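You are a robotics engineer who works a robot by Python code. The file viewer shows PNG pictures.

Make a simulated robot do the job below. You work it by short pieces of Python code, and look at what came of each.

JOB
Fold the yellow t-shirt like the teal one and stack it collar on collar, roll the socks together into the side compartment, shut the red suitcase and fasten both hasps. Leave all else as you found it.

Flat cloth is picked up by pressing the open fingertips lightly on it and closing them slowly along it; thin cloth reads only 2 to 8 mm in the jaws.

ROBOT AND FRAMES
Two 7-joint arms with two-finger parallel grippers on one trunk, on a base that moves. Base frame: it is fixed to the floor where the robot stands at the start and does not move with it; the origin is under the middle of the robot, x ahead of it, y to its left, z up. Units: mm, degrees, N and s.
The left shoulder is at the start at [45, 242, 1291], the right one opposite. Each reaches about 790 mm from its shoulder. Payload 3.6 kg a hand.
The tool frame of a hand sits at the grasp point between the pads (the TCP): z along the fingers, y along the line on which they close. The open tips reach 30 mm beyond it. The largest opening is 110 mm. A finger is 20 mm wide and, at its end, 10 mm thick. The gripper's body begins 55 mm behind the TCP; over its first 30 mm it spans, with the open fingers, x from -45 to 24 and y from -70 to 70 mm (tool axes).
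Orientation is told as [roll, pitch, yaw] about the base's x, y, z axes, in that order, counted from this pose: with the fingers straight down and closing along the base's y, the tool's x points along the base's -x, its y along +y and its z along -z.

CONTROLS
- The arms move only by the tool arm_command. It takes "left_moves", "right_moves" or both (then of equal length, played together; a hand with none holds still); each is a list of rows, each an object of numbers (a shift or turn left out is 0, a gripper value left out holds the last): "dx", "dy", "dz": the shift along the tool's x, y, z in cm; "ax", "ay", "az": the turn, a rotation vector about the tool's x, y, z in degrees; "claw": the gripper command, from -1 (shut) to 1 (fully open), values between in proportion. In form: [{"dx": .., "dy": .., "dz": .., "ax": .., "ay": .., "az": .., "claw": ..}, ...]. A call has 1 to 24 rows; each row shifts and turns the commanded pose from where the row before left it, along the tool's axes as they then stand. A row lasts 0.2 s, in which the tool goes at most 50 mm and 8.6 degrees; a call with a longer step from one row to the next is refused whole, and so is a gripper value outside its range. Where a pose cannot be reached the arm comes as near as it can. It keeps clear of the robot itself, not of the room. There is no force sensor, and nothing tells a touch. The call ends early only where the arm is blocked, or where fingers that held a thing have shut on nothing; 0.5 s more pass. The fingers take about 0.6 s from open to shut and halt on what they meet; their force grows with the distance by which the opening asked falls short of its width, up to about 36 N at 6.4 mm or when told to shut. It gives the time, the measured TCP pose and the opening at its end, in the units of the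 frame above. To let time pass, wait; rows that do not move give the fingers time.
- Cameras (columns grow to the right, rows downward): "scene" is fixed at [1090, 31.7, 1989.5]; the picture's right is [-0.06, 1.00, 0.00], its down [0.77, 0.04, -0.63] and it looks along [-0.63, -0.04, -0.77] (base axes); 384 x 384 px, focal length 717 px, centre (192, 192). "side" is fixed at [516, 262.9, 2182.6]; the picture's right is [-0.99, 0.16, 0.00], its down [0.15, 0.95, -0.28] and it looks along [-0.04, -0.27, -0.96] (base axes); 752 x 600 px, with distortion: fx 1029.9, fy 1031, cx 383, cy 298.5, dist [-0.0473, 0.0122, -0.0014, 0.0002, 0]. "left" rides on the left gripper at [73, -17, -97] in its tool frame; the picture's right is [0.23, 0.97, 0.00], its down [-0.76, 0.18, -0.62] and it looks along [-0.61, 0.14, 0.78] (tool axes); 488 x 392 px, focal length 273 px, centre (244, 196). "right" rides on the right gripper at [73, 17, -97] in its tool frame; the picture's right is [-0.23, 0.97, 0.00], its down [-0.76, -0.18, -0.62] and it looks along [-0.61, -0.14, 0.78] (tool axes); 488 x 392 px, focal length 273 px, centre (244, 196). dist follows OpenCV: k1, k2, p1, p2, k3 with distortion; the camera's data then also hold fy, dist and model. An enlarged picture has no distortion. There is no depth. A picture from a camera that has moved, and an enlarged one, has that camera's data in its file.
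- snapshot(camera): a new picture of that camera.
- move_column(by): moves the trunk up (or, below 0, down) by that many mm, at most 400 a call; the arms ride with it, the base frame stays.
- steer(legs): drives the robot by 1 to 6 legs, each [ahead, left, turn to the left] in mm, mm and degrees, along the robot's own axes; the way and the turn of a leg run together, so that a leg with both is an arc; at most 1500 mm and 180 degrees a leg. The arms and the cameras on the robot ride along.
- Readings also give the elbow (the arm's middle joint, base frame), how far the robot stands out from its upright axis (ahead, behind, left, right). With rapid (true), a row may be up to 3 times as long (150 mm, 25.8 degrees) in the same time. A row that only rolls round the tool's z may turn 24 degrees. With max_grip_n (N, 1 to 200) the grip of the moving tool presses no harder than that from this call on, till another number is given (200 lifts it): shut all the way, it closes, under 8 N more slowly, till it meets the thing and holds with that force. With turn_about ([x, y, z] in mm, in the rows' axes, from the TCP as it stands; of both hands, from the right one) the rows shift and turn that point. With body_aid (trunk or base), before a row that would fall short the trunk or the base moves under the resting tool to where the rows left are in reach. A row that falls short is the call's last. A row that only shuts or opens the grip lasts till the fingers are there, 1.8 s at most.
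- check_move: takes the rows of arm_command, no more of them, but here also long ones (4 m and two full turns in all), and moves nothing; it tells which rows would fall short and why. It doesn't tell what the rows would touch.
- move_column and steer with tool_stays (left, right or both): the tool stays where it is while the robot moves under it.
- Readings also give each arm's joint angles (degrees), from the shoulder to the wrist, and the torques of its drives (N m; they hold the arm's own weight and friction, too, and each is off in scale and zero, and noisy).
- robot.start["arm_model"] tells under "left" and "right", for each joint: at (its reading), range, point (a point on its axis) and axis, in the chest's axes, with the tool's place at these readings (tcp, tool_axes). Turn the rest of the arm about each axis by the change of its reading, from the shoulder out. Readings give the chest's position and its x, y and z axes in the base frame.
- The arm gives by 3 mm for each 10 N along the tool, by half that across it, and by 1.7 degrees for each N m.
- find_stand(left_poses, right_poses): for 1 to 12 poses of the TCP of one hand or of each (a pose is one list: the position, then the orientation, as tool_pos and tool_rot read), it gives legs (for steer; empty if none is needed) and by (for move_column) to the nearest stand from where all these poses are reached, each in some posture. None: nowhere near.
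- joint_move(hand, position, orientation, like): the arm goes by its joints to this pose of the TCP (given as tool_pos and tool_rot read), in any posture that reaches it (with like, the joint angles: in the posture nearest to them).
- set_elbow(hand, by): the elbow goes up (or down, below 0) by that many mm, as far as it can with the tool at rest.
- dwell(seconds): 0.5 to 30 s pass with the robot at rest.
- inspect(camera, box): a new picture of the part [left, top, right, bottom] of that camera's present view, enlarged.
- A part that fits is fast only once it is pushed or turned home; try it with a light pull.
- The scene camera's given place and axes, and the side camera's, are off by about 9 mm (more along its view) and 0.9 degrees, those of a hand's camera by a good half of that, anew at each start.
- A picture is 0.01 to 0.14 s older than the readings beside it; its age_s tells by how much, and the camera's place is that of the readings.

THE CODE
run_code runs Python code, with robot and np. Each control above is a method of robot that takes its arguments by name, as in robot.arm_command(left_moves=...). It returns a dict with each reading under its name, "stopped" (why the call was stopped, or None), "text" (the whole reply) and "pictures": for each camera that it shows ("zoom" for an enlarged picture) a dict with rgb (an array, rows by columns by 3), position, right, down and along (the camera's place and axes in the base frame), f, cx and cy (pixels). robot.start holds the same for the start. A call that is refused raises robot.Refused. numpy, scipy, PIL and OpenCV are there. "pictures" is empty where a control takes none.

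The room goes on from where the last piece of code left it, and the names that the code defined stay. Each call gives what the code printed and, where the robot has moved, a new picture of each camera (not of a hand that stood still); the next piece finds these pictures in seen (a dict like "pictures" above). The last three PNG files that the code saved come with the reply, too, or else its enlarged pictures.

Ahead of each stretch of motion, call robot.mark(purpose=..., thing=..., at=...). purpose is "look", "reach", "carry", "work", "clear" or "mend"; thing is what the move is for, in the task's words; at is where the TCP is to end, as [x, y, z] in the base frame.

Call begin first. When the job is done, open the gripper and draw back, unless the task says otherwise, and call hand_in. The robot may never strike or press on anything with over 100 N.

Request:
begin()

```text
The code runs in /workdir/runs/start0.
clock: 0.0
left_tool_pos: [445.7, 128.7, 1325.1]
left_tool_rot: [0.1, -0.1, -7.8]
left_gripper_width: 110.0
left_joint angles: [130.2, 27.6, -100.0, 88.1, 163.5, -121.9, 94.1]
left_joint torques: [10.96, -0.46, 7.02, -4.99, 0.06, 0.05, 0.05]
left_elbow: [282.1, 361.0, 1458.3]
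right_tool_pos: [426.7, -143.9, 1325.9]
right_tool_rot: [-0.4, 0.3, -8.7]
right_gripper_width: 110.0
right_joint angles: [132.9, 31.1, -101.8, 93.3, -97.9, 121.1, -152.0]
right_joint torques: [13.43, -0.69, 5.99, -4.1, 0.07, 0.04, 0.04]
right_elbow: [267.9, -378.9, 1462.9]
trunk travel left (down, up): [-405.0, 358.0]
robot x, y, heading: [-0.9, -5.0, -0.0]
stands out: [500.0, 330.0, 430.0, 450.0]
chest position: [25.6, 0.2, 1292.0]
chest axes: [[0.9975, 0.0, -0.0701], [0.0, 1.0, 0.0], [0.0701, 0.0, 0.9975]]
at 0 s; pictures: scene, right, left, side
```

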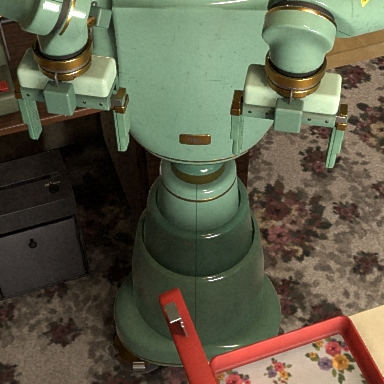

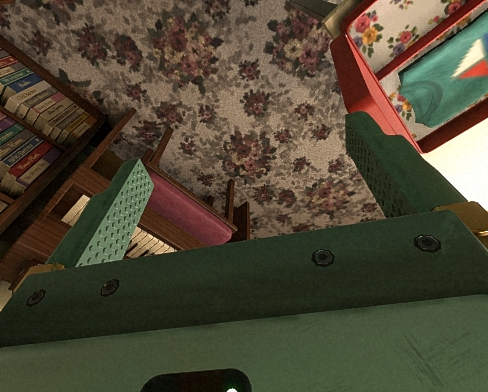

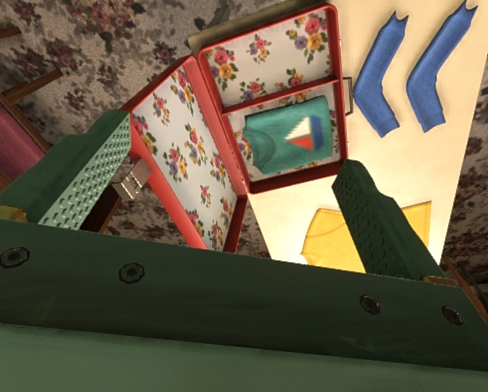

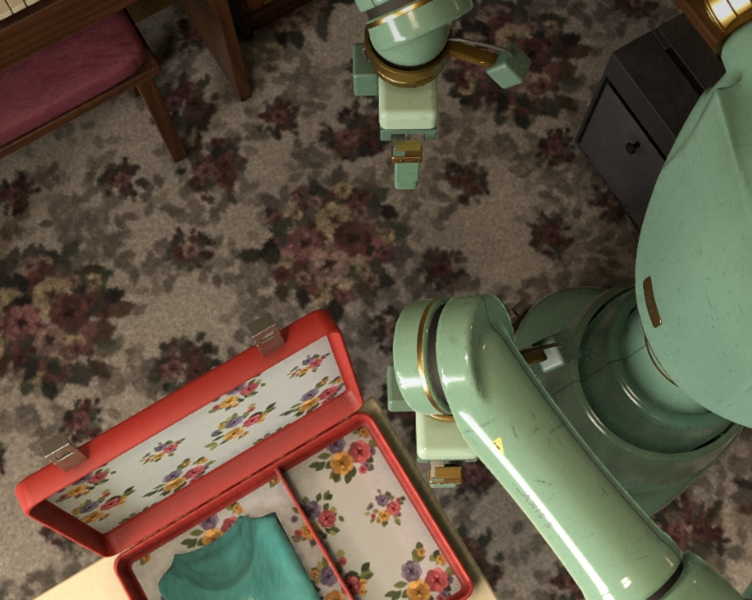

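```python
import json
def show(d, ind=0):
    for k,v in d.items():
        if isinstance(v, dict):
            print(' '*ind+k+':'); show(v, ind+2)
        elif isinstance(v, np.ndarray) and v.size>30:
            print(' '*ind+k, v.shape)
        else:
            print(' '*ind+str(k), v)
show(robot.start)
print([m for m in dir(robot) if not m.startswith('_')])
from PIL import Image
for c in ['left','right','scene']:
    im=Image.fromarray(robot.start['pictures'][c]['rgb'])
    im.resize((im.width*3,im.height*3),Image.LANCZOS).save(f'{c}.png')
```

```text
stopped None
text clock: 0.0
left_tool_pos: [445.7, 128.7, 1325.1]
left_tool_rot: [0.1, -0.1, -7.8]
left_gripper_width: 110.0
left_joint angles: [130.2, 27.6, -100.0, 88.1, 163.5, -121.9, 94.1]
left_joint torques: [10.96, -0.46, 7.02, -4.99, 0.06, 0.05, 0.05]
left_elbow: [282.1, 361.0, 1458.3]
right_tool_pos: [426.7, -143.9, 1325.9]
right_tool_rot: [-0.4, 0.3, -8.7]
right_gripper_width: 110.0
right_joint angles: [132.9, 31.1, -101.8, 93.3, -97.9, 121.1, -152.0]
right_joint torques: [13.43, -0.69, 5.99, -4.1, 0.07, 0.04, 0.04]
right_elbow: [267.9, -378.9, 1462.9]
trunk travel left (down, up): [-405.0, 358.0]
robot x, y, heading: [-0.9, -5.0, -0.0]
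stands out: [500.0, 330.0, 430.0, 450.0]
chest position: [25.6, 0.2, 1292.0]
chest axes: [[0.9975, 0.0, -0.0701], [0.0, 1.0, 0.0], [0.0701, 0.0, 0.9975]]
clock 0.0
left_tool_pos [445.7, 128.7, 1325.1]
left_tool_rot [0.1, -0.1, -7.8]
left_gripper_width 110.0
left_joint angles [130.2, 27.6, -100.0, 88.1, 163.5, -121.9, 94.1]
left_joint torques [10.96, -0.46, 7.02, -4.99, 0.06, 0.05, 0.05]
left_elbow [282.1, 361.0, 1458.3]
right_tool_pos [426.7, -143.9, 1325.9]
right_tool_rot [-0.4, 0.3, -8.7]
right_gripper_width 110.0
right_joint angles [132.9, 31.1, -101.8, 93.3, -97.9, 121.1, -152.0]
right_joint torques [13.43, -0.69, 5.99, -4.1, 0.07, 0.04, 0.04]
right_elbow [267.9, -378.9, 1462.9]
trunk travel left (down, up) [-405.0, 358.0]
robot x, y, heading [-0.9, -5.0, -0.0]
stands out [500.0, 330.0, 430.0, 450.0]
chest position [25.6, 0.2, 1292.0]
chest axes [[0.9975, 0.0, -0.0701], [0.0, 1.0, 0.0], [0.0701, 0.0, 0.9975]]
pictures:
  scene:
    position [1090.    31.7 1989.5]
    right [-0.0572  0.9984  0.    ]
    down [ 0.7736  0.0443 -0.6321]
    along [-0.6311 -0.0361 -0.7748]
    f 716.6
    cx 192.0
    cy 192.0
    age_s 0.035
    rgb (384, 384, 3)
  right:
    position [ 358.7 -115.2 1422.8]
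    right [ 0.3718  0.9283 -0.0078]
    down [ 0.7302 -0.2873  0.6199]
    along [ 0.5731 -0.2362 -0.7847]
    f 272.8
    cx 244.0
    cy 196.0
    age_s 0.054
    rgb (392, 488, 3)
  left:
    position [ 370.8  122.5 1421.4]
    right [-9.180e-02  9.957e-01  9.000e-04]
    down [0.7773 0.071  0.6252]
    along [ 0.6225  0.0581 -0.7805]
    f 272.8
    cx 244.0
    cy 196.0
    age_s 0.044
    rgb (392, 488, 3)
  side:
    position [ 516.   262.9 2182.6]
    right [-0.9872  0.1594  0.    ]
    down [ 0.1532  0.9487 -0.2766]
    along [-0.0441 -0.2731 -0.961 ]
    f 1029.9
    cx 383.0
    cy 298.5
    fy 1031.0
    dist [-0.0473  0.0122 -0.0014  0.0002  0.    ]
    model radial
    age_s 0.05
    rgb (600, 752, 3)
arm_model:
  left:
    at [130.24, 27.65, -100.02, 88.11, 163.52, -121.93, 94.15]
    range [[-66.0, 170.0], [-23.0, 147.0], [-147.0, 147.0], [2.0, 144.0], [-164.0, 164.0], [-164.0, 164.0], [-172.0, 172.0]]
    point [[19.4, 173.7, 0.2], [19.4, 241.7, 0.2], [82.6, 285.2, 53.8], [243.7, 361.1, 183.6], [307.5, 296.5, 216.9], [402.1, 128.8, 252.4], [406.1, 128.8, 197.5]]
    axis [[0.0, -1.0, 0.0], [-0.6464, 0.0, 0.763], [-0.6759, -0.4641, -0.5725], [0.5749, 0.1541, -0.8036], [-0.4832, 0.8565, -0.1814], [-0.8812, 0.1795, 0.4373], [-0.0728, -0.0007, 0.9973]]
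    slides [False, False, False, False, False, False, False]
    tcp [415.9, 128.9, 62.9]
    tool_axes [[-0.988, 0.1363, -0.072], [0.1359, 0.9907, 0.0106], [0.0728, 0.0007, -0.9973]]
  right:
    at [132.95, 31.13, -101.78, 93.29, -97.93, 121.06, -151.96]
    range [[-66.0, 170.0], [-23.0, 147.0], [-147.0, 147.0], [2.0, 144.0], [-164.0, 164.0], [-164.0, 164.0], [-172.0, 172.0]]
    point [[19.4, -173.7, 0.2], [19.4, -241.7, 0.2], [78.0, -290.1, 54.8], [229.6, -378.5, 188.0], [292.3, -312.4, 220.2], [384.8, -142.7, 251.9], [388.3, -143.0, 197.0]]
    axis [[0.0, -1.0, 0.0], [0.6817, 0.0, -0.7317], [0.6263, -0.5169, 0.5835], [-0.5901, 0.1748, 0.7882], [0.4726, 0.8663, 0.1617], [-0.2545, 0.8138, -0.5225], [0.0638, -0.0062, -0.9979]]
    slides [False, False, False, False, False, False, False]
    tcp [396.9, -143.9, 62.3]
    tool_axes [[-0.9865, 0.1507, -0.064], [0.1508, 0.9886, 0.0035], [0.0638, -0.0062, -0.9979]]
['Refused', 'start']
at 0 s; pictures: left.png, right.png, scene.png
```

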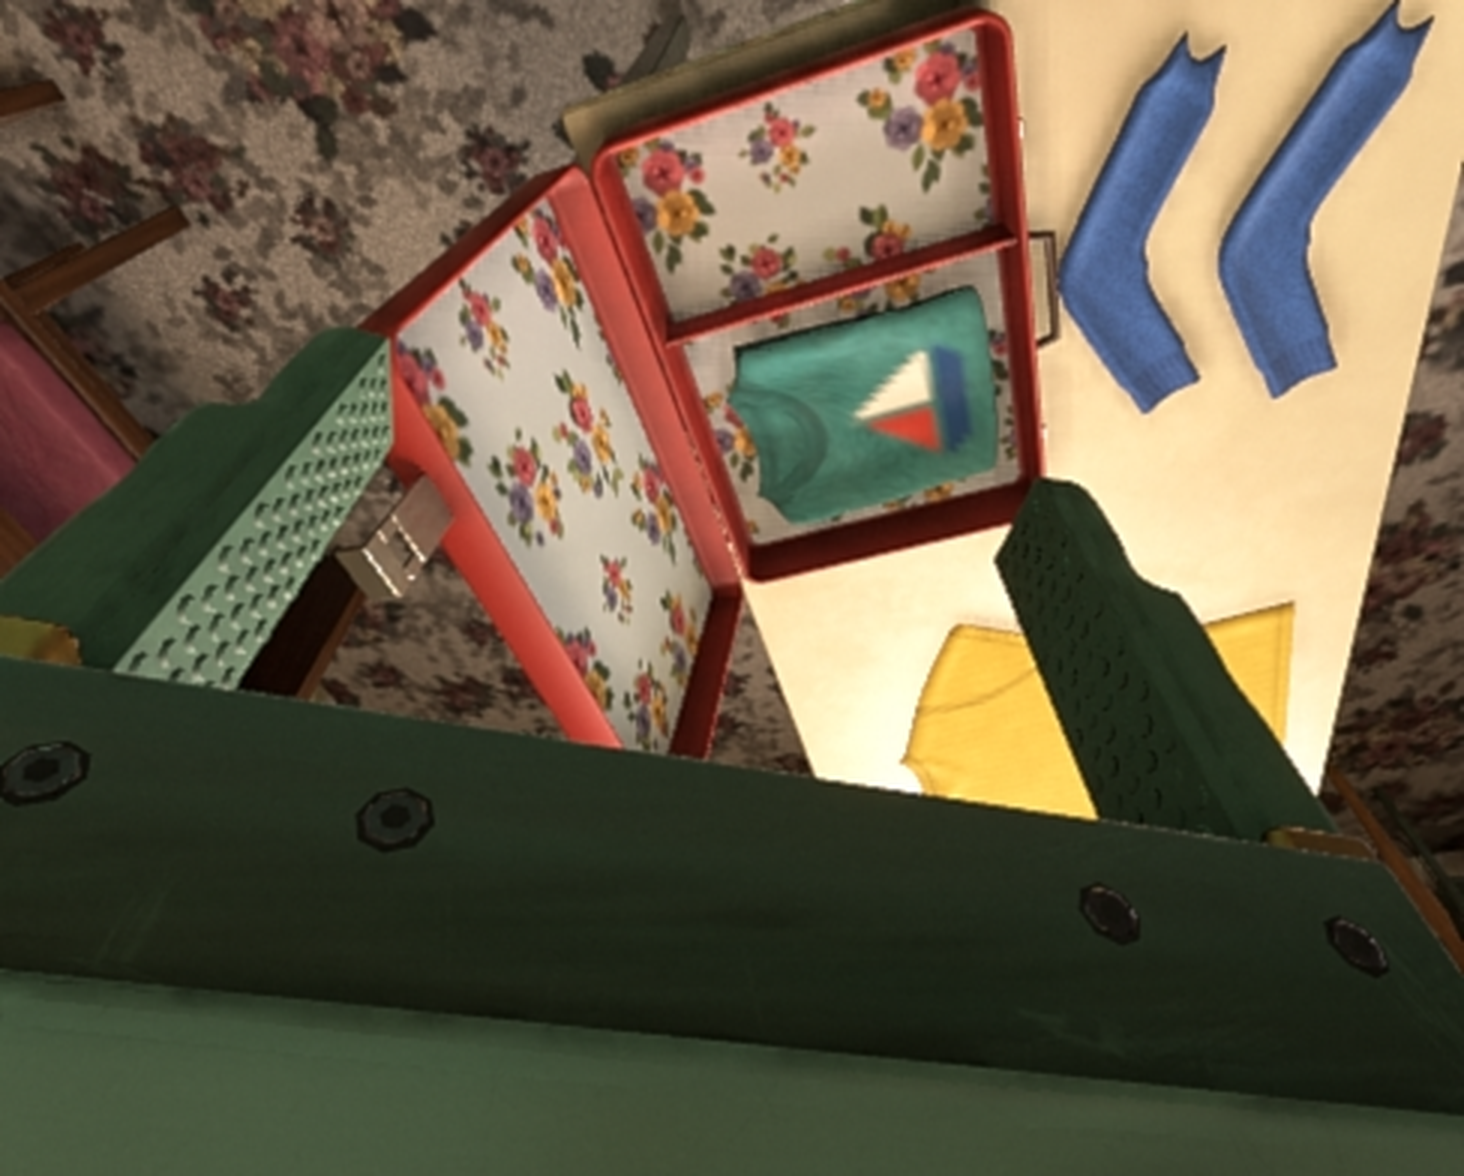

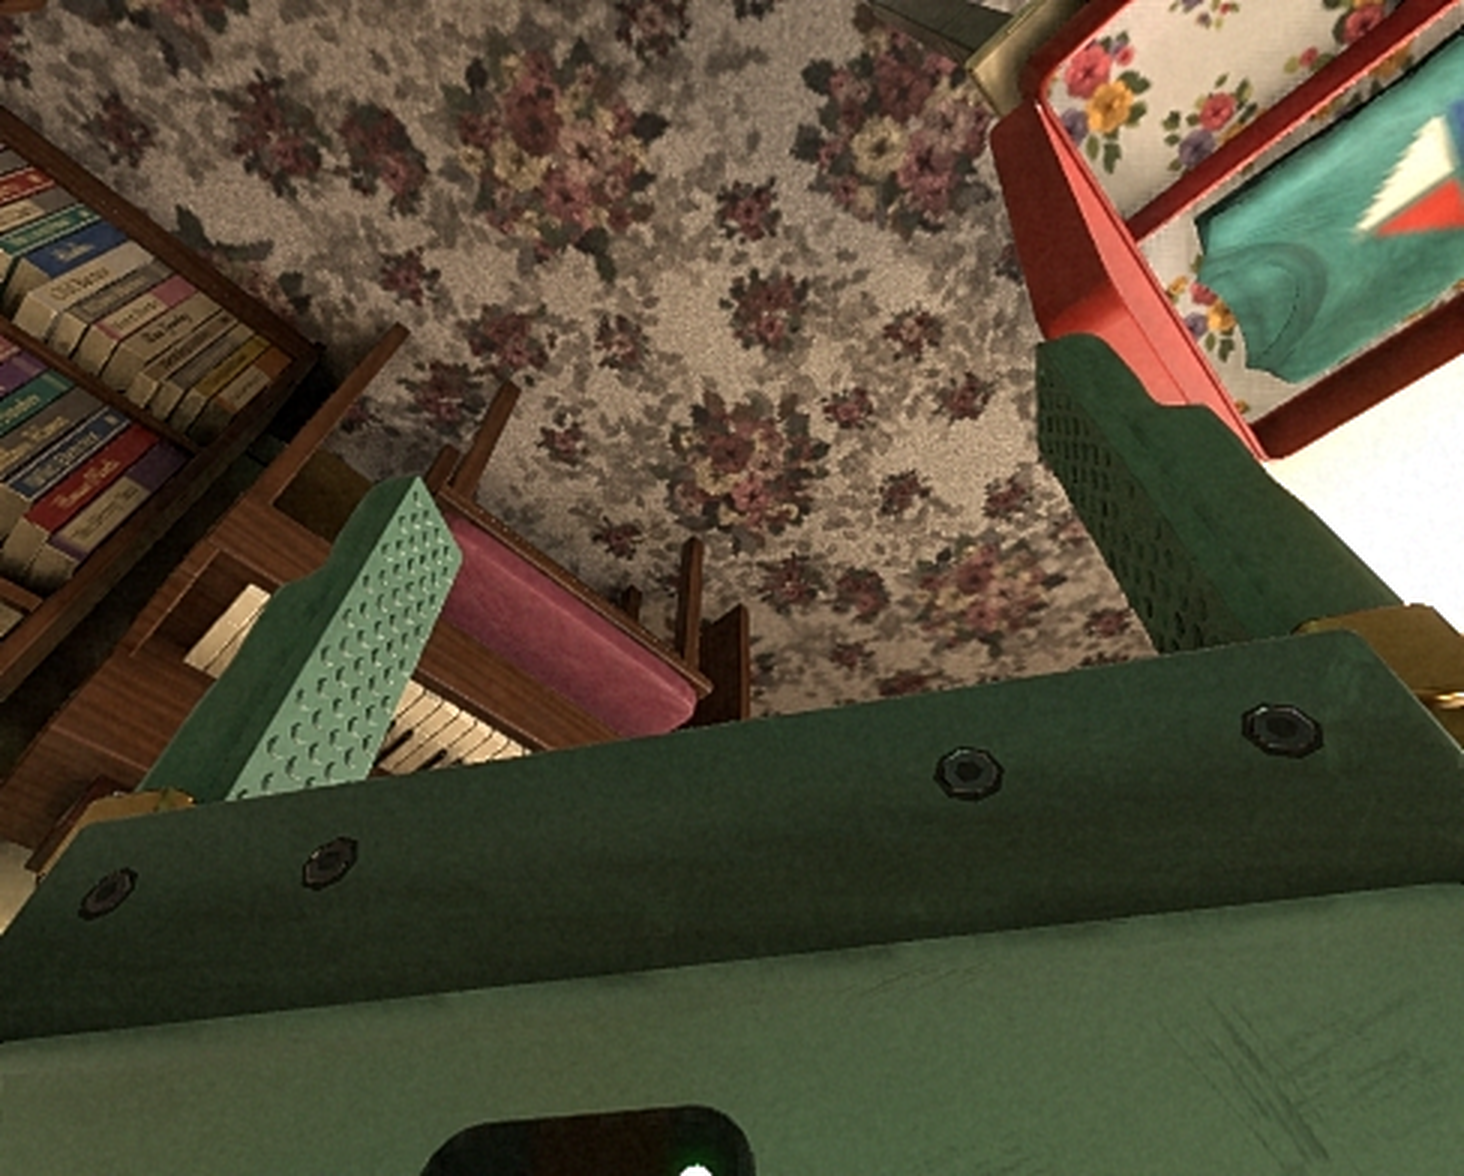

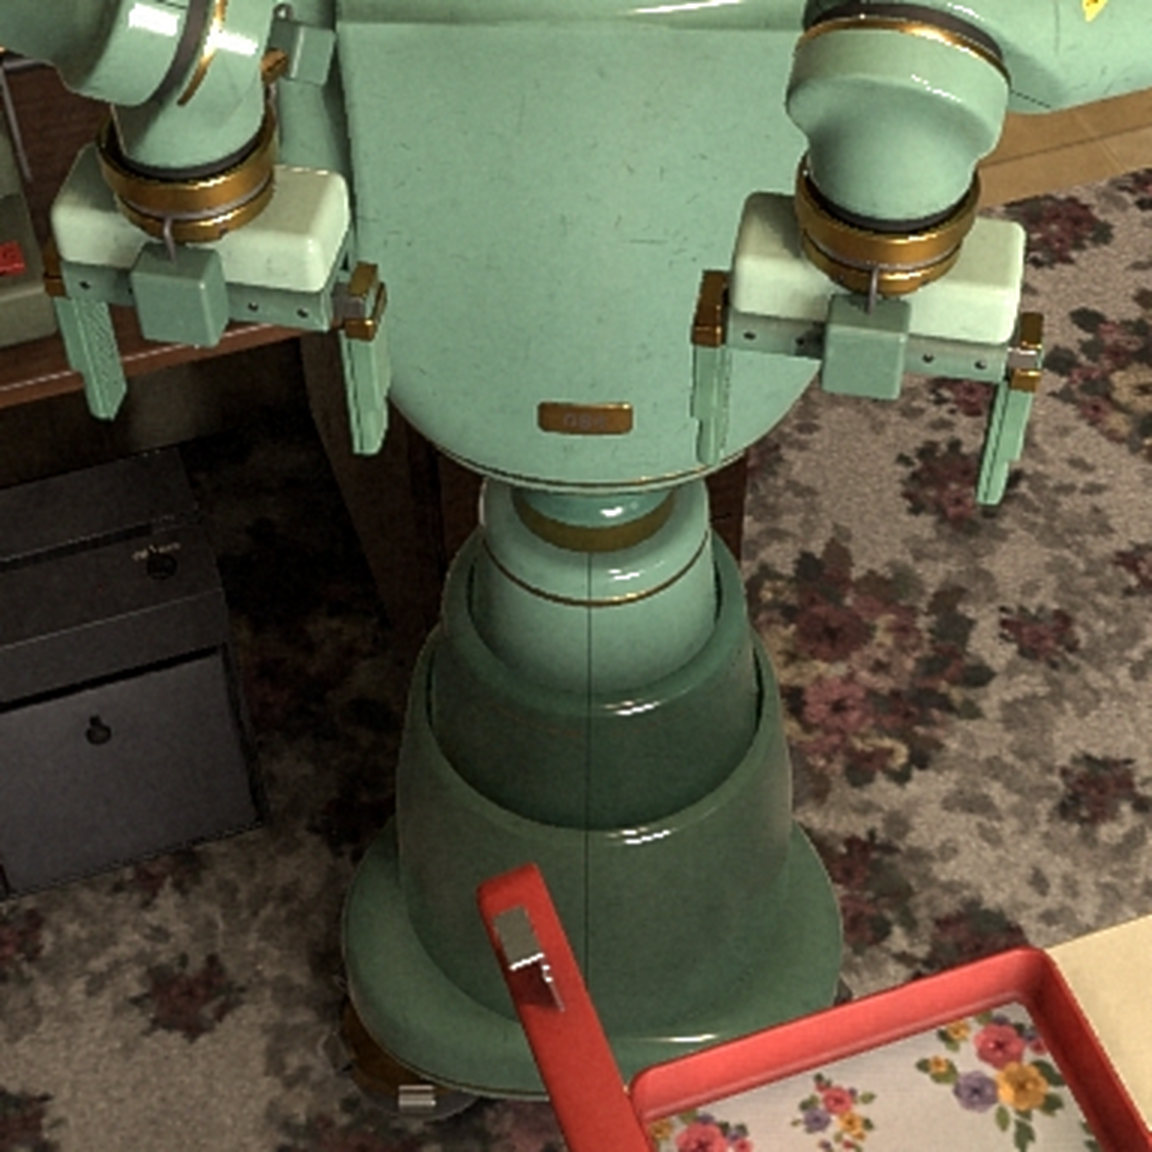

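```python
import cv2
from PIL import Image, ImageDraw
from scipy.spatial.transform import Rotation as Rot
S0=robot.start['pictures']
def ray(cam,u,v):
    f=cam['f']; fy=cam.get('fy',f)
    if 'dist' in cam and cam['dist'] is not None and np.any(np.array(cam['dist'])!=0):
        K=np.array([[f,0,cam['cx']],[0,fy,cam['cy']],[0,0,1.]])
        p=cv2.undistortPoints(np.array([[[u,v]]],float),K,np.array(cam['dist'],float))[0,0]
        x,y=p
    else:
        x=(u-cam['cx'])/f; y=(v-cam['cy'])/fy
    d=np.array(cam['along'])+x*np.array(cam['right'])+y*np.array(cam['down'])
    return np.array(cam['position'],float), d/np.linalg.norm(d)
def onz(cam,u,v,z):
    o,d=ray(cam,u,v); t=(z-o[2])/d[2]; return o+t*d
def proj(cam,P):
    q=np.array(P,float)-np.array(cam['position'])
    x=q@np.array(cam['right']); y=q@np.array(cam['down']); z=q@np.array(cam['along'])
    x/=z;y/=z
    if 'dist' in cam and cam['dist'] is not None:
        k1,k2,p1,p2,k3=cam['dist']; r2=x*x+y*y; s=1+k1*r2+k2*r2*r2+k3*r2**3
        x,y=x*s+2*p1*x*y+p2*(r2+2*x*x), y*s+p1*(r2+2*y*y)+2*p2*x*y
    return np.array([cam['cx']+cam['f']*x, cam['cy']+cam.get('fy',cam['f'])*y])
def tri(*obs):
    A=np.zeros((3,3));b=np.zeros(3);rs=[]
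    for cam,u,v in obs:
        o,d=ray(cam,u,v); M=np.eye(3)-np.outer(d,d);A+=M;b+=M@o;rs.append((o,M))
    P=np.linalg.solve(A,b)
    return P.round(1),[round(float(np.linalg.norm(M@(P-o))),1) for o,M in rs]
def save(cam,name,s=1,grid=None):
    im=Image.fromarray(cam['rgb'])
    if s!=1: im=im.resize((int(im.width*s),int(im.height*s)),Image.LANCZOS)
    im.save(name)
Z={}
Z['a']=robot.inspect(camera='left',box=[180,0,488,280])['pictures']['zoom']
Z['b']=robot.inspect(camera='side',box=[0,280,520,600])['pictures']['zoom']
Z['c']=robot.inspect(camera='scene',box=[140,260,384,384])['pictures']['zoom']
for k in Z: print(k,{a:(b.shape if a=='rgb' else b) for a,b in Z[k].items()})
```

```text
a {'position': array([ 370.8,  122.5, 1421.4]), 'right': array([-9.180e-02,  9.957e-01,  9.000e-04]), 'down': array([0.7773, 0.071 , 0.6252]), 'along': array([ 0.6225,  0.0581, -0.7805]), 'f': 381.9, 'cx': 146.4, 'cy': 274.4, 'age_s': 0.044, 'rgb': (392, 488, 3)}
b {'position': array([ 516. ,  262.9, 2182.6]), 'right': array([-0.9872,  0.1594,  0.    ]), 'down': array([ 0.1532,  0.9487, -0.2766]), 'along': array([-0.0441, -0.2731, -0.961 ]), 'f': 1474.7, 'cx': 554.7, 'cy': 156.4, 'age_s': 0.05, 'rgb': (599, 752, 3)}
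c {'position': array([1090. ,   31.7, 1989.5]), 'right': array([-0.0572,  0.9984,  0.    ]), 'down': array([ 0.7736,  0.0443, -0.6321]), 'along': array([-0.6311, -0.0361, -0.7748]), 'f': 1127.7, 'cx': 81.8, 'cy': 81.8, 'age_s': 0.035, 'rgb': (384, 384, 3)}
at 0 s; pictures: 002_zoom.png, 003_zoom.png, 004_zoom.png
```

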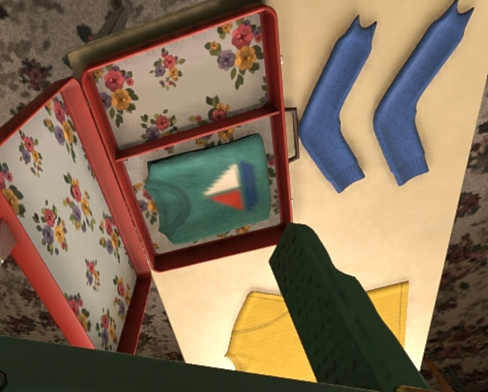

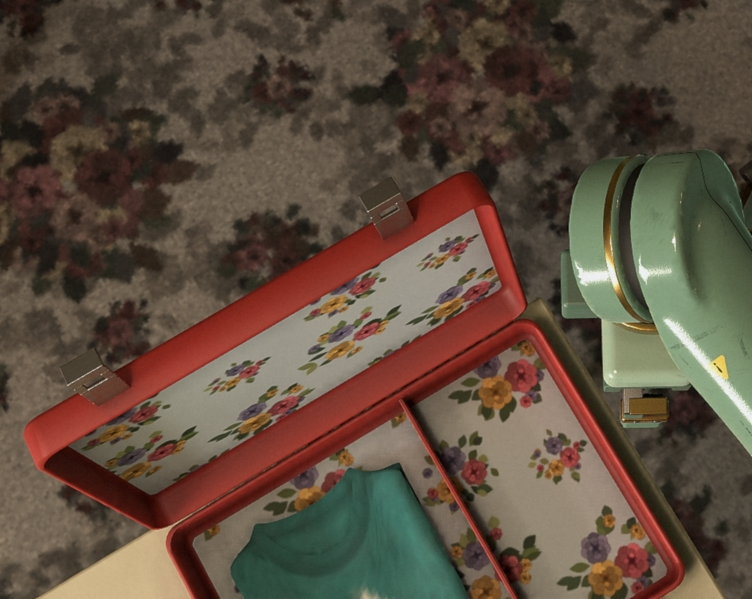

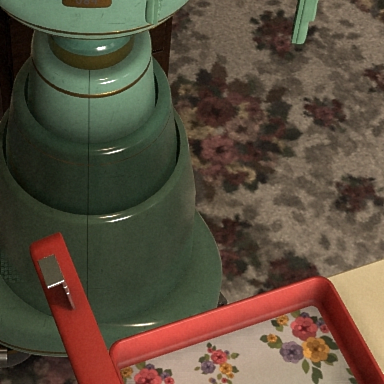

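```python
L,R,SC,SD=S0['left'],S0['right'],S0['scene'],S0['side']
def p3(c,u,v): return (c,(u+.5)/3-.5,(v+.5)/3-.5)
print('flower front',tri(p3(L,945,125),(Z['b'],606,578),p3(SC,1020,1085)))
print('flower hinge',tri(p3(L,678,213),(Z['b'],497,391),p3(R,1110,108)))
print('red flower front',tri(p3(L,937,75),(Z['b'],632,560),p3(SC,1000,1045)))
print('rim hinge near',tri(p3(L,599,153),(Z['b'],527,323),p3(SC,634,1078)))
print('rim front near',tri(p3(L,1005,17),(Z['b'],681,580),p3(SC,1040,952)))
print('rim hinge far',tri(p3(L,752,580),(Z['b'],168,535),p3(R,1268,457)))
print('divider hinge',tri(p3(L,668,340),(Z['b'],403,400),p3(R,1132,232)))
print('table corner',tri(p3(L,563,115),(Z['b'],541,297),p3(R,968,62)))
print('teal shoulder',tri(p3(L,735,347),(Z['b'],399,464),p3(R,1197,215)))
print('lid corner near',tri((Z['b'],470,172),p3(SC,480,885)))
```

```text
flower front (array([467.8, 275.9, 747.6]), [10.6, 8.0, 4.0])
flower hinge (array([539.4,  89.7, 766.6]), [7.6, 8.3, 1.3])
red flower front (array([439.5, 264.4, 744.1]), [10.1, 8.7, 3.2])
rim hinge near (array([501. ,  33.1, 787.3]), [8.5, 8.3, 0.9])
rim front near (array([400.8, 286.7, 796.5]), [10.9, 6.9, 4.5])
rim hinge far (array([852.5, 177. , 800.5]), [8.9, 10.2, 4.3])
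divider hinge (array([626. ,  88. , 788.7]), [6.9, 9.9, 6.2])
table corner (array([482.3,   4.7, 752. ]), [6.5, 9.5, 5.4])
teal shoulder (array([639.4, 142.8, 763.6]), [6.7, 9.4, 4.0])
lid corner near (array([ 533.3,  -51.1, 1061. ]), [2.7, 2.7])
at 0 s; pictures: none, as the robot has not moved
```

```python
def ortho(cam,z,x0,x1,y0,y1,res=1.0,O=(0,0),ang=0):
    # plan view: in a frame rotated by ang about O: columns = +X, rows = -Y
    xs=np.arange(x0,x1,res); ys=np.arange(y1,y0,-res)
    X,Y=np.meshgrid(xs,ys)
    c,s=np.cos(np.radians(ang)),np.sin(np.radians(ang))
    P=np.stack([O[0]+c*X-s*Y,O[1]+s*X+c*Y,np.full_like(X,z,dtype=float)],-1)-np.array(cam['position'])
    x=P@np.array(cam['right']);y=P@np.array(cam['down']);zz=P@np.array(cam['along'])
    bad=zz<1; zz[bad]=1
    x/=zz;y/=zz
    if cam.get('dist') is not None:
        k1,k2,p1,p2,k3=cam['dist']; r2=x*x+y*y; s_=1+k1*r2+k2*r2*r2
        bad|=r2>1
        x,y=x*s_+2*p1*x*y+p2*(r2+2*x*x), y*s_+p1*(r2+2*y*y)+2*p2*x*y
    u=cam['cx']+cam['f']*x; v=cam['cy']+cam.get('fy',cam['f'])*y
    u[bad]=-10
    return cv2.remap(cam['rgb'],u.astype(np.float32),v.astype(np.float32),cv2.INTER_CUBIC)
def gridimg(img,x0,x1,y0,y1,res,step=100,col=(0,255,255)):
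    im=Image.fromarray(img); d=ImageDraw.Draw(im,'RGBA')
    for x in np.arange(np.ceil(x0/step)*step,x1,step):
        d.line([((x-x0)/res,0),((x-x0)/res,im.height)],fill=col+(110,)); d.text(((x-x0)/res+2,2),str(int(x)),fill=(255,255,255),stroke_width=1,stroke_fill=(0,0,0))
    for y in np.arange(np.ceil(y0/step)*step,y1,step):
        d.line([(0,(y1-y)/res),(im.width,(y1-y)/res)],fill=col+(110,)); d.text((2,(y1-y)/res+2),str(int(y)),fill=(255,255,255),stroke_width=1,stroke_fill=(0,0,0))
    return im
b=(0,1800,-300,1300)
gridimg(ortho(L,750,*b,1.6),*b,1.6).save('a.png')
b=(-1200,2200,-1500,2000)
gridimg(ortho(L,0,*b,4),*b,4,200).save('b.png')
gridimg(np.maximum(ortho(SC,0,*b,4),ortho(SD,0,*b,4)//2),*b,4,200).save('c.png')
```

```text
at 0 s; pictures: a.png, b.png, c.png
```

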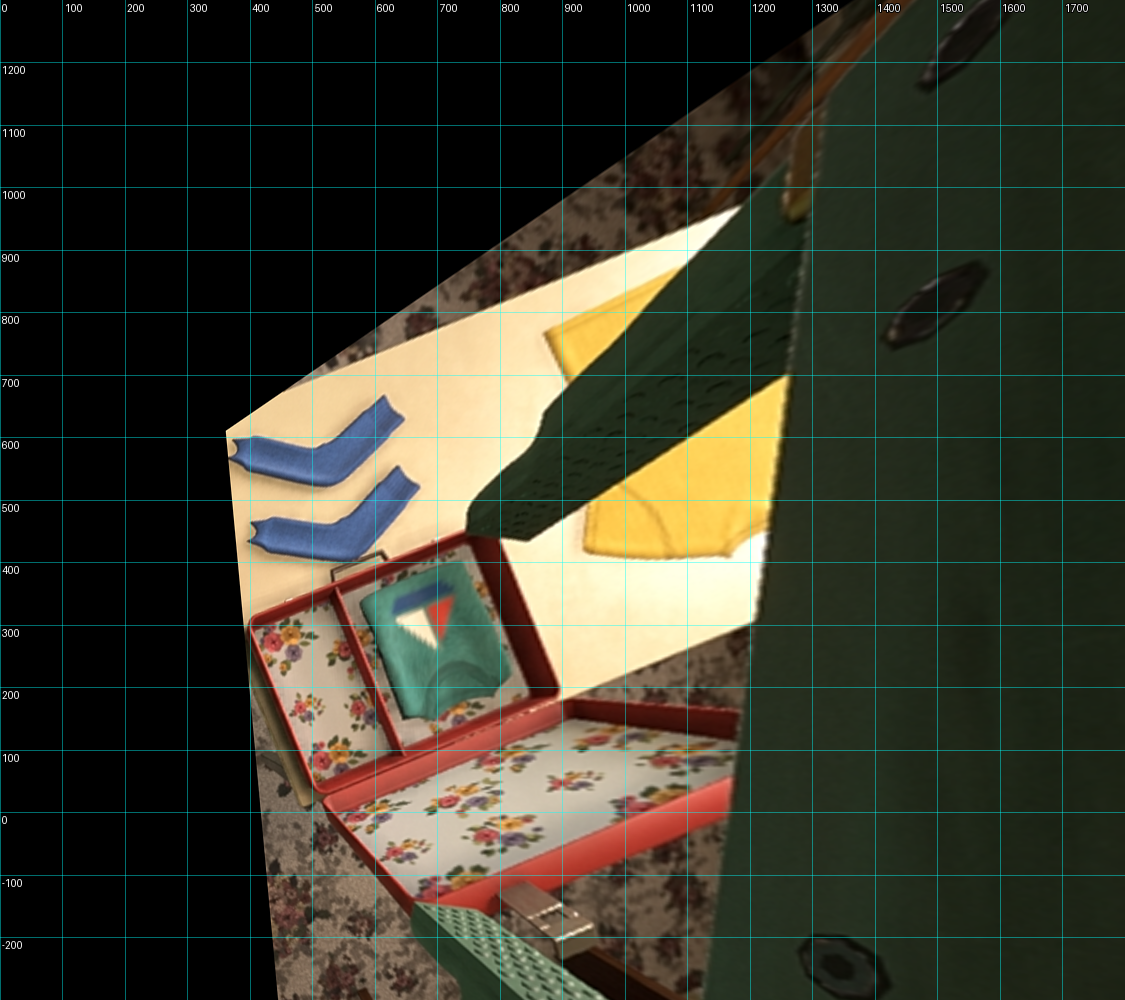

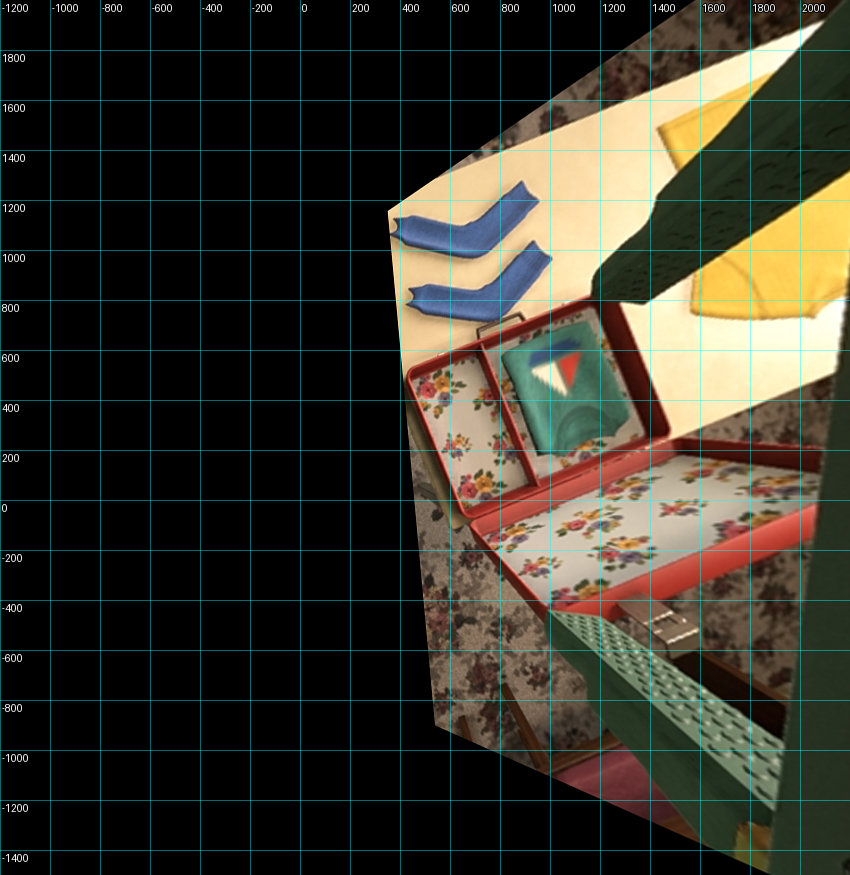

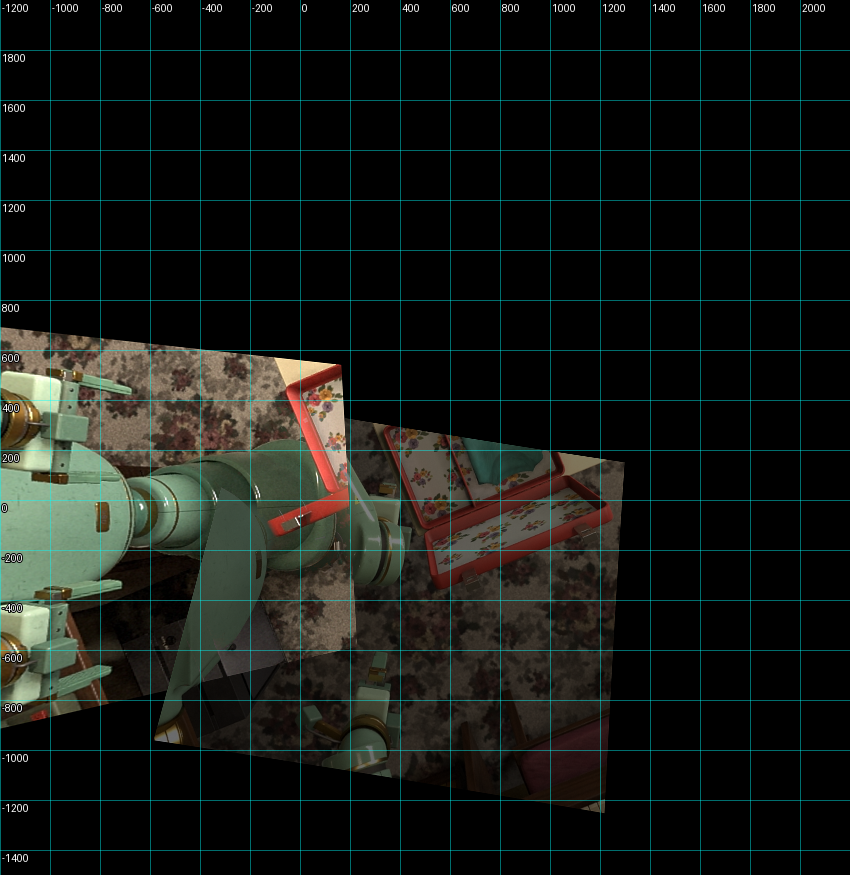

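```python
import time
from scipy.spatial.transform import Slerp
R0=np.diag([-1.,1,-1])
def Rm(rpy): return Rot.from_euler('xyz',rpy,degrees=True).as_matrix()@R0
def rpy(M): return Rot.from_matrix(M@R0.T).as_euler('xyz',degrees=True)
ST=dict(robot.start)
CLAW={'left':1.0,'right':1.0}
def upd(r):
    global ST
    for k,v in r.items():
        if k not in('pictures','text'): ST[k]=v
    return r
def pose(h): return np.array(ST[h+'_tool_pos'],float),Rm(ST[h+'_tool_rot'])
def mkrows(p0,M0,seq):
    out=[];p,M=p0,M0
    for q,N,c in seq:
        d=M.T@(q-p)/10; a=Rot.from_matrix(M.T@N).as_rotvec(degrees=True)
        r=dict(dx=float(d[0]),dy=float(d[1]),dz=float(d[2]),ax=float(a[0]),ay=float(a[1]),az=float(a[2]))
        if c is not None: r['claw']=float(np.clip(c,-1,1))
        out.append(r);p,M=q,N
    return out
p,M=pose('left')
for tgt in [[0,0,90],[0,-12,100],[0,0,80]]:
    r=robot.check_move(left_moves=mkrows(p,M,[(p+np.array([-40,120,0]),Rm(tgt),None)]))
    print(tgt,r['text'])
```

```text
[0, 0, 90] left hand would fall short: row 1 (row 1: joint 5 at its end (1 is at the shoulder); short by 63.0 mm and 49.0 degrees; another posture of the arm reaches the last pose; with body_aid the robot looks for a place from which the rows are in reach)
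[0, -12, 100] left hand would fall short: row 1 (row 1: joint 5 at its end (1 is at the shoulder); short by 36.0 mm and 32.0 degrees; another posture of the arm reaches the last pose; with body_aid the robot looks for a place from which the rows are in reach)
[0, 0, 80] left hand would fall short: row 1 (row 1: joint 5 at its end (1 is at the shoulder); short by 62.0 mm and 44.0 degrees; another posture of the arm reaches the last pose; with body_aid the robot looks for a place from which the rows are in reach)
at 0 s; pictures: scene, side
```

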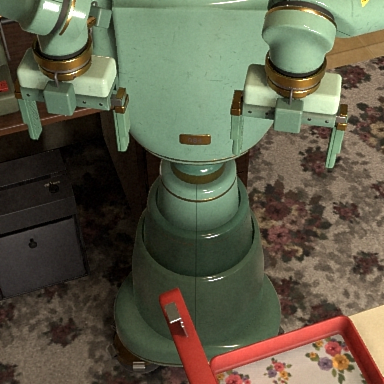

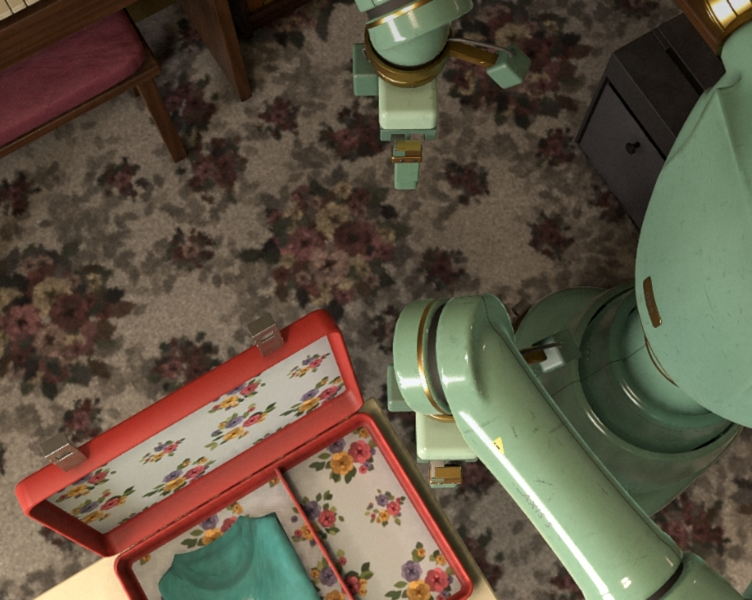

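```python
from scipy.optimize import least_squares
AM=robot.start['arm_model']
def fk_chest(h,q,pts=False):
    m=AM[h]; Rr=np.eye(3); t=np.zeros(3); P=[]
    for i in range(7):
        a=np.array(m['axis'][i]);a=a/np.linalg.norm(a); p=np.array(m['point'][i])
        P.append(Rr@p+t)
        Ri=Rot.from_rotvec(a*np.radians(q[i]-m['at'][i])).as_matrix()
        t=Rr@(p-Ri@p)+t; Rr=Rr@Ri
    pos=Rr@np.array(m['tcp'])+t; M=Rr@np.array(m['tool_axes']).T
    return (pos,M,P) if pts else (pos,M)
def chest(): return np.array(ST['chest position'],float),np.array(ST['chest axes']).T
def fk(h,q,ch=None):
    c,C=ch or chest(); p,M=fk_chest(h,q); return c+C@p,C@M
def ik(h,p,M,q0,ch=None,w=0.02):
    lo,hi=np.array(AM[h]['range']).T; q0=np.clip(q0,lo+.5,hi-.5)
    def f(q):
        a,A=fk(h,q,ch); return np.r_[a-p,3*Rot.from_matrix(A@M.T).as_rotvec(degrees=True),w*(q-q0)]
    s=least_squares(f,q0,bounds=(lo,hi),max_nfev=60)
    return s.x,np.linalg.norm(s.fun[:6])
def iks(h,p,M,ch=None,n=30):
    lo,hi=np.array(AM[h]['range']).T; out=[]; rg=np.random.default_rng(0)
    for i in range(n):
        q,e=ik(h,p,M,rg.uniform(lo,hi),ch,0.005)
        if e<2:
            c,C=ch or chest(); el=c+C@fk_chest(h,q,True)[2][3]
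            out.append((np.minimum(q-lo,hi-q).min(),q,el))
    out.sort(key=lambda x:-x[0]); return out
np.set_printoptions(precision=1,suppress=True,linewidth=160)
for h in ['left','right']:
    a,A=fk(h,ST[h+'_joint angles']); print(a,rpy(A))
    m=AM[h]
    print('axis angles',[round(float(np.degrees(np.arccos(np.dot(m['axis'][i],m['axis'][i+1])))),1) for i in range(6)])
    print('dists',[round(float(np.linalg.norm(np.array(m['point'][i])-m['point'][i+1])),1) for i in range(6)])
for tgt,pp in [([0,-12,95],[400,280,1300]),([0,0,0],[450,200,1000]),([0,0,90],[450,200,1000]),([0,0,-90],[450,200,1000])]:
    print(tgt,pp)
    for m_,q,el in iks('left',np.array(pp,float),Rm(tgt))[:8]: print('  ',round(m_),q,el)
```

```text
[ 444.9  128.7 1325.4] [ 0.1 -0.1 -7.9]
axis angles [90.0, 90.0, 90.0, 90.0, 60.0, 60.0]
dists [68.0, 93.6, 220.4, 96.7, 195.8, 55.0]
[ 425.7 -143.6 1325.8] [-0.5  0.4 -8.6]
axis angles [90.0, 90.0, 90.0, 90.0, 60.0, 60.0]
dists [68.0, 93.6, 220.3, 96.6, 195.9, 55.0]
[0, -12, 95] [400, 280, 1300]
   24 [ 146.3   45.6 -121.5  106.  -105.2  124.4  -78.7] [ 201.5  447.3 1468.3]
   21 [ 131.6   49.5 -101.8  106.  -124.3  142.9  -86.4] [ 226.3  460.7 1422.9]
   10 [ 156.6   39.4 -136.7  106.   -91.   110.9  -76.8] [ 180.7  424.3 1506.5]
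   8 [ 123.2   50.1  -90.9  106.  -138.5  156.2  -95.2] [ 239.3  462.7 1399. ]
   4 [-20.5 143.2  38.6 106.  -86.4 106.7 -76.9] [ 174.   414.  1518.8]
   3 [-20.1 143.6  38.  106.  -85.7 106.1 -76.9] [ 173.   412.3 1520.5]
   0 [ 139.2   48.  -111.9  106.   164.  -133.1 -163.5] [ 213.9  455.7 1445.5]
   0 [ -17.2  147.    32.9  106.   162.6 -101.4  165.3] [ 165.6  398.5 1534. ]
[0, 0, 0] [450, 200, 1000]
   41 [  78.3   43.2  -87.8  103.   108.4 -101.6   91.8] [ 283.5  434.2 1225.1]
   41 [  60.8   39.9  -64.3  103.   107.9 -121.3   97.4] [ 266.4  421.9 1161.4]
   32 [  53.2   36.3  -53.5  103.   108.7 -132.4  100.8] [ 257.2  407.6 1130.6]
   31 [  97.3   40.5 -113.2  103.  -115.7   81.7 -141. ] [ 299.8  424.3 1294.3]
   25 [  85.    43.   -96.6  103.  -127.9   94.7 -147.2] [ 289.4  433.4 1248.8]
   13 [  67.6   41.9  -73.5  103.  -146.4  113.2 -159.3] [ 273.5  429.3 1186.6]
   10 [  43.4   28.2  -38.1  103.   113.2 -153.5  109.3] [ 242.7  373.3 1086.3]
   0 [ 119.5   24.6 -147.   103.   -83.2   50.1 -135.6] [ 317.6  357.4 1393.6]
[0, 0, 90] [450, 200, 1000]
   28 [ 101.8   38.9 -119.3  103.  -110.9   76.6  -49.1] [ 303.4  417.9 1311.7]
   24 [  73.3   42.8  -81.1  103.  -139.9  106.9  -64.8] [ 278.9  432.8 1207.1]
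   9 [  61.1   40.   -64.7  103.  -155.1  121.   -75.7] [ 266.6  422.2 1162.2]
   7 [  46.6   31.4  -43.5  103.   110.7 -144.9 -164.6] [ 248.   387.6 1101.7]
   2 [ 118.5   25.9 -145.3  103.   121.9  -52.   162. ] [ 316.9  363.1 1388.7]
   0 [  43.5   28.3  -38.2  103.   164.   153.2 -109.9] [ 242.8  373.8 1086.8]
   0 [  43.5   28.3  -38.2  103.   164.   153.2 -109.9] [ 242.8  373.8 1086.8]
   0 [ 106.    36.8 -125.3  103.   113.6  -71.4  172. ] [ 306.9  409.6 1329.3]
[0, 0, -90] [450, 200, 1000]
   39 [  58.3   38.9  -60.7  103.   108.1 -124.8    8.4] [ 263.4  417.9 1151.3]
   38 [  94.5   41.4 -109.3  103.  -118.6   84.8  127.7] [ 297.4  427.4 1283.6]
   31 [  52.8   36.1  -53.   103.   108.7 -132.9   11. ] [ 256.8  406.8 1129.2]
   4 [  57.7   38.6  -59.9  103.  -160.3  125.6  100.2] [ 262.8  416.9 1149. ]
   3 [  41.2   25.6  -34.3  103.   116.6 -161.4   23.7] [ 238.8  361.7 1075.8]
   2 [ 118.6   25.8 -145.4  103.   -85.4   51.9  134.6] [ 316.9  362.8 1388.9]
   0 [  55.6   37.6  -57.   103.  -163.8  128.6   97.4] [ 260.3  413.  1140.7]
   0 [ 40.7  24.8 -33.3 103.  149.4 164.   56.8] [ 237.9  358.4 1073.1]
at 0 s; pictures: none, as the robot has not moved
```

```python
rows=[dict(az=-a) for a in (10,18,20,17,9)]
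print(robot.check_move(left_moves=rows)['text'])
robot.mark(purpose='look',thing='floor on the way to the front of the table',at=[446,129,1325])
r=upd(robot.arm_command(left_moves=rows)); print(r['text'])
L1=r['pictures'].get('left') or robot.snapshot(camera='left')['pictures']['left']
save(L1,'a.png',2.5)
b=(-1200,2200,-500,2500)
gridimg(ortho(L1,0,*b,3.5),*b,3.5,200).save('b.png')
b=(-200,1800,-300,1400)
gridimg(ortho(L1,750,*b,1.8),*b,1.8).save('c.png')
```

```text
every row is in reach
clock: 1.5
left_tool_pos: [445.2, 128.6, 1324.8]
left_tool_rot: [0.1, 0.0, 66.4]
left_gripper_width: 110.0
left_joint angles: [133.1, 27.1, -104.3, 88.1, 164.2, -118.4, 164.8]
left_joint torques: [11.04, -0.87, 6.9, -5.69, 0.05, 0.04, 0.01]
left_elbow: [275.0, 358.9, 1469.0]
right_tool_pos: [426.5, -144.0, 1326.4]
right_tool_rot: [-0.4, 0.4, -8.7]
right_gripper_width: 110.0
right_joint angles: [133.0, 31.1, -101.8, 93.2, -97.9, 121.1, -152.0]
right_joint torques: [13.62, -0.93, 6.02, -4.16, 0.07, 0.03, 0.06]
right_elbow: [268.0, -377.8, 1464.0]
left joints allow a turn about the tool's z of: [350.0, -10.0]
trunk travel left (down, up): [-405.0, 358.0]
robot x, y, heading: [-0.9, -5.0, -0.0]
stands out: [510.0, 330.0, 430.0, 450.0]
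chest position: [25.6, 0.1, 1291.9]
chest axes: [[0.9975, 0.0, -0.0701], [0.0, 1.0, 0.0], [0.0701, 0.0, 0.9975]]
at 2 s; pictures: scene, left, side, a.png, b.png, c.png
```

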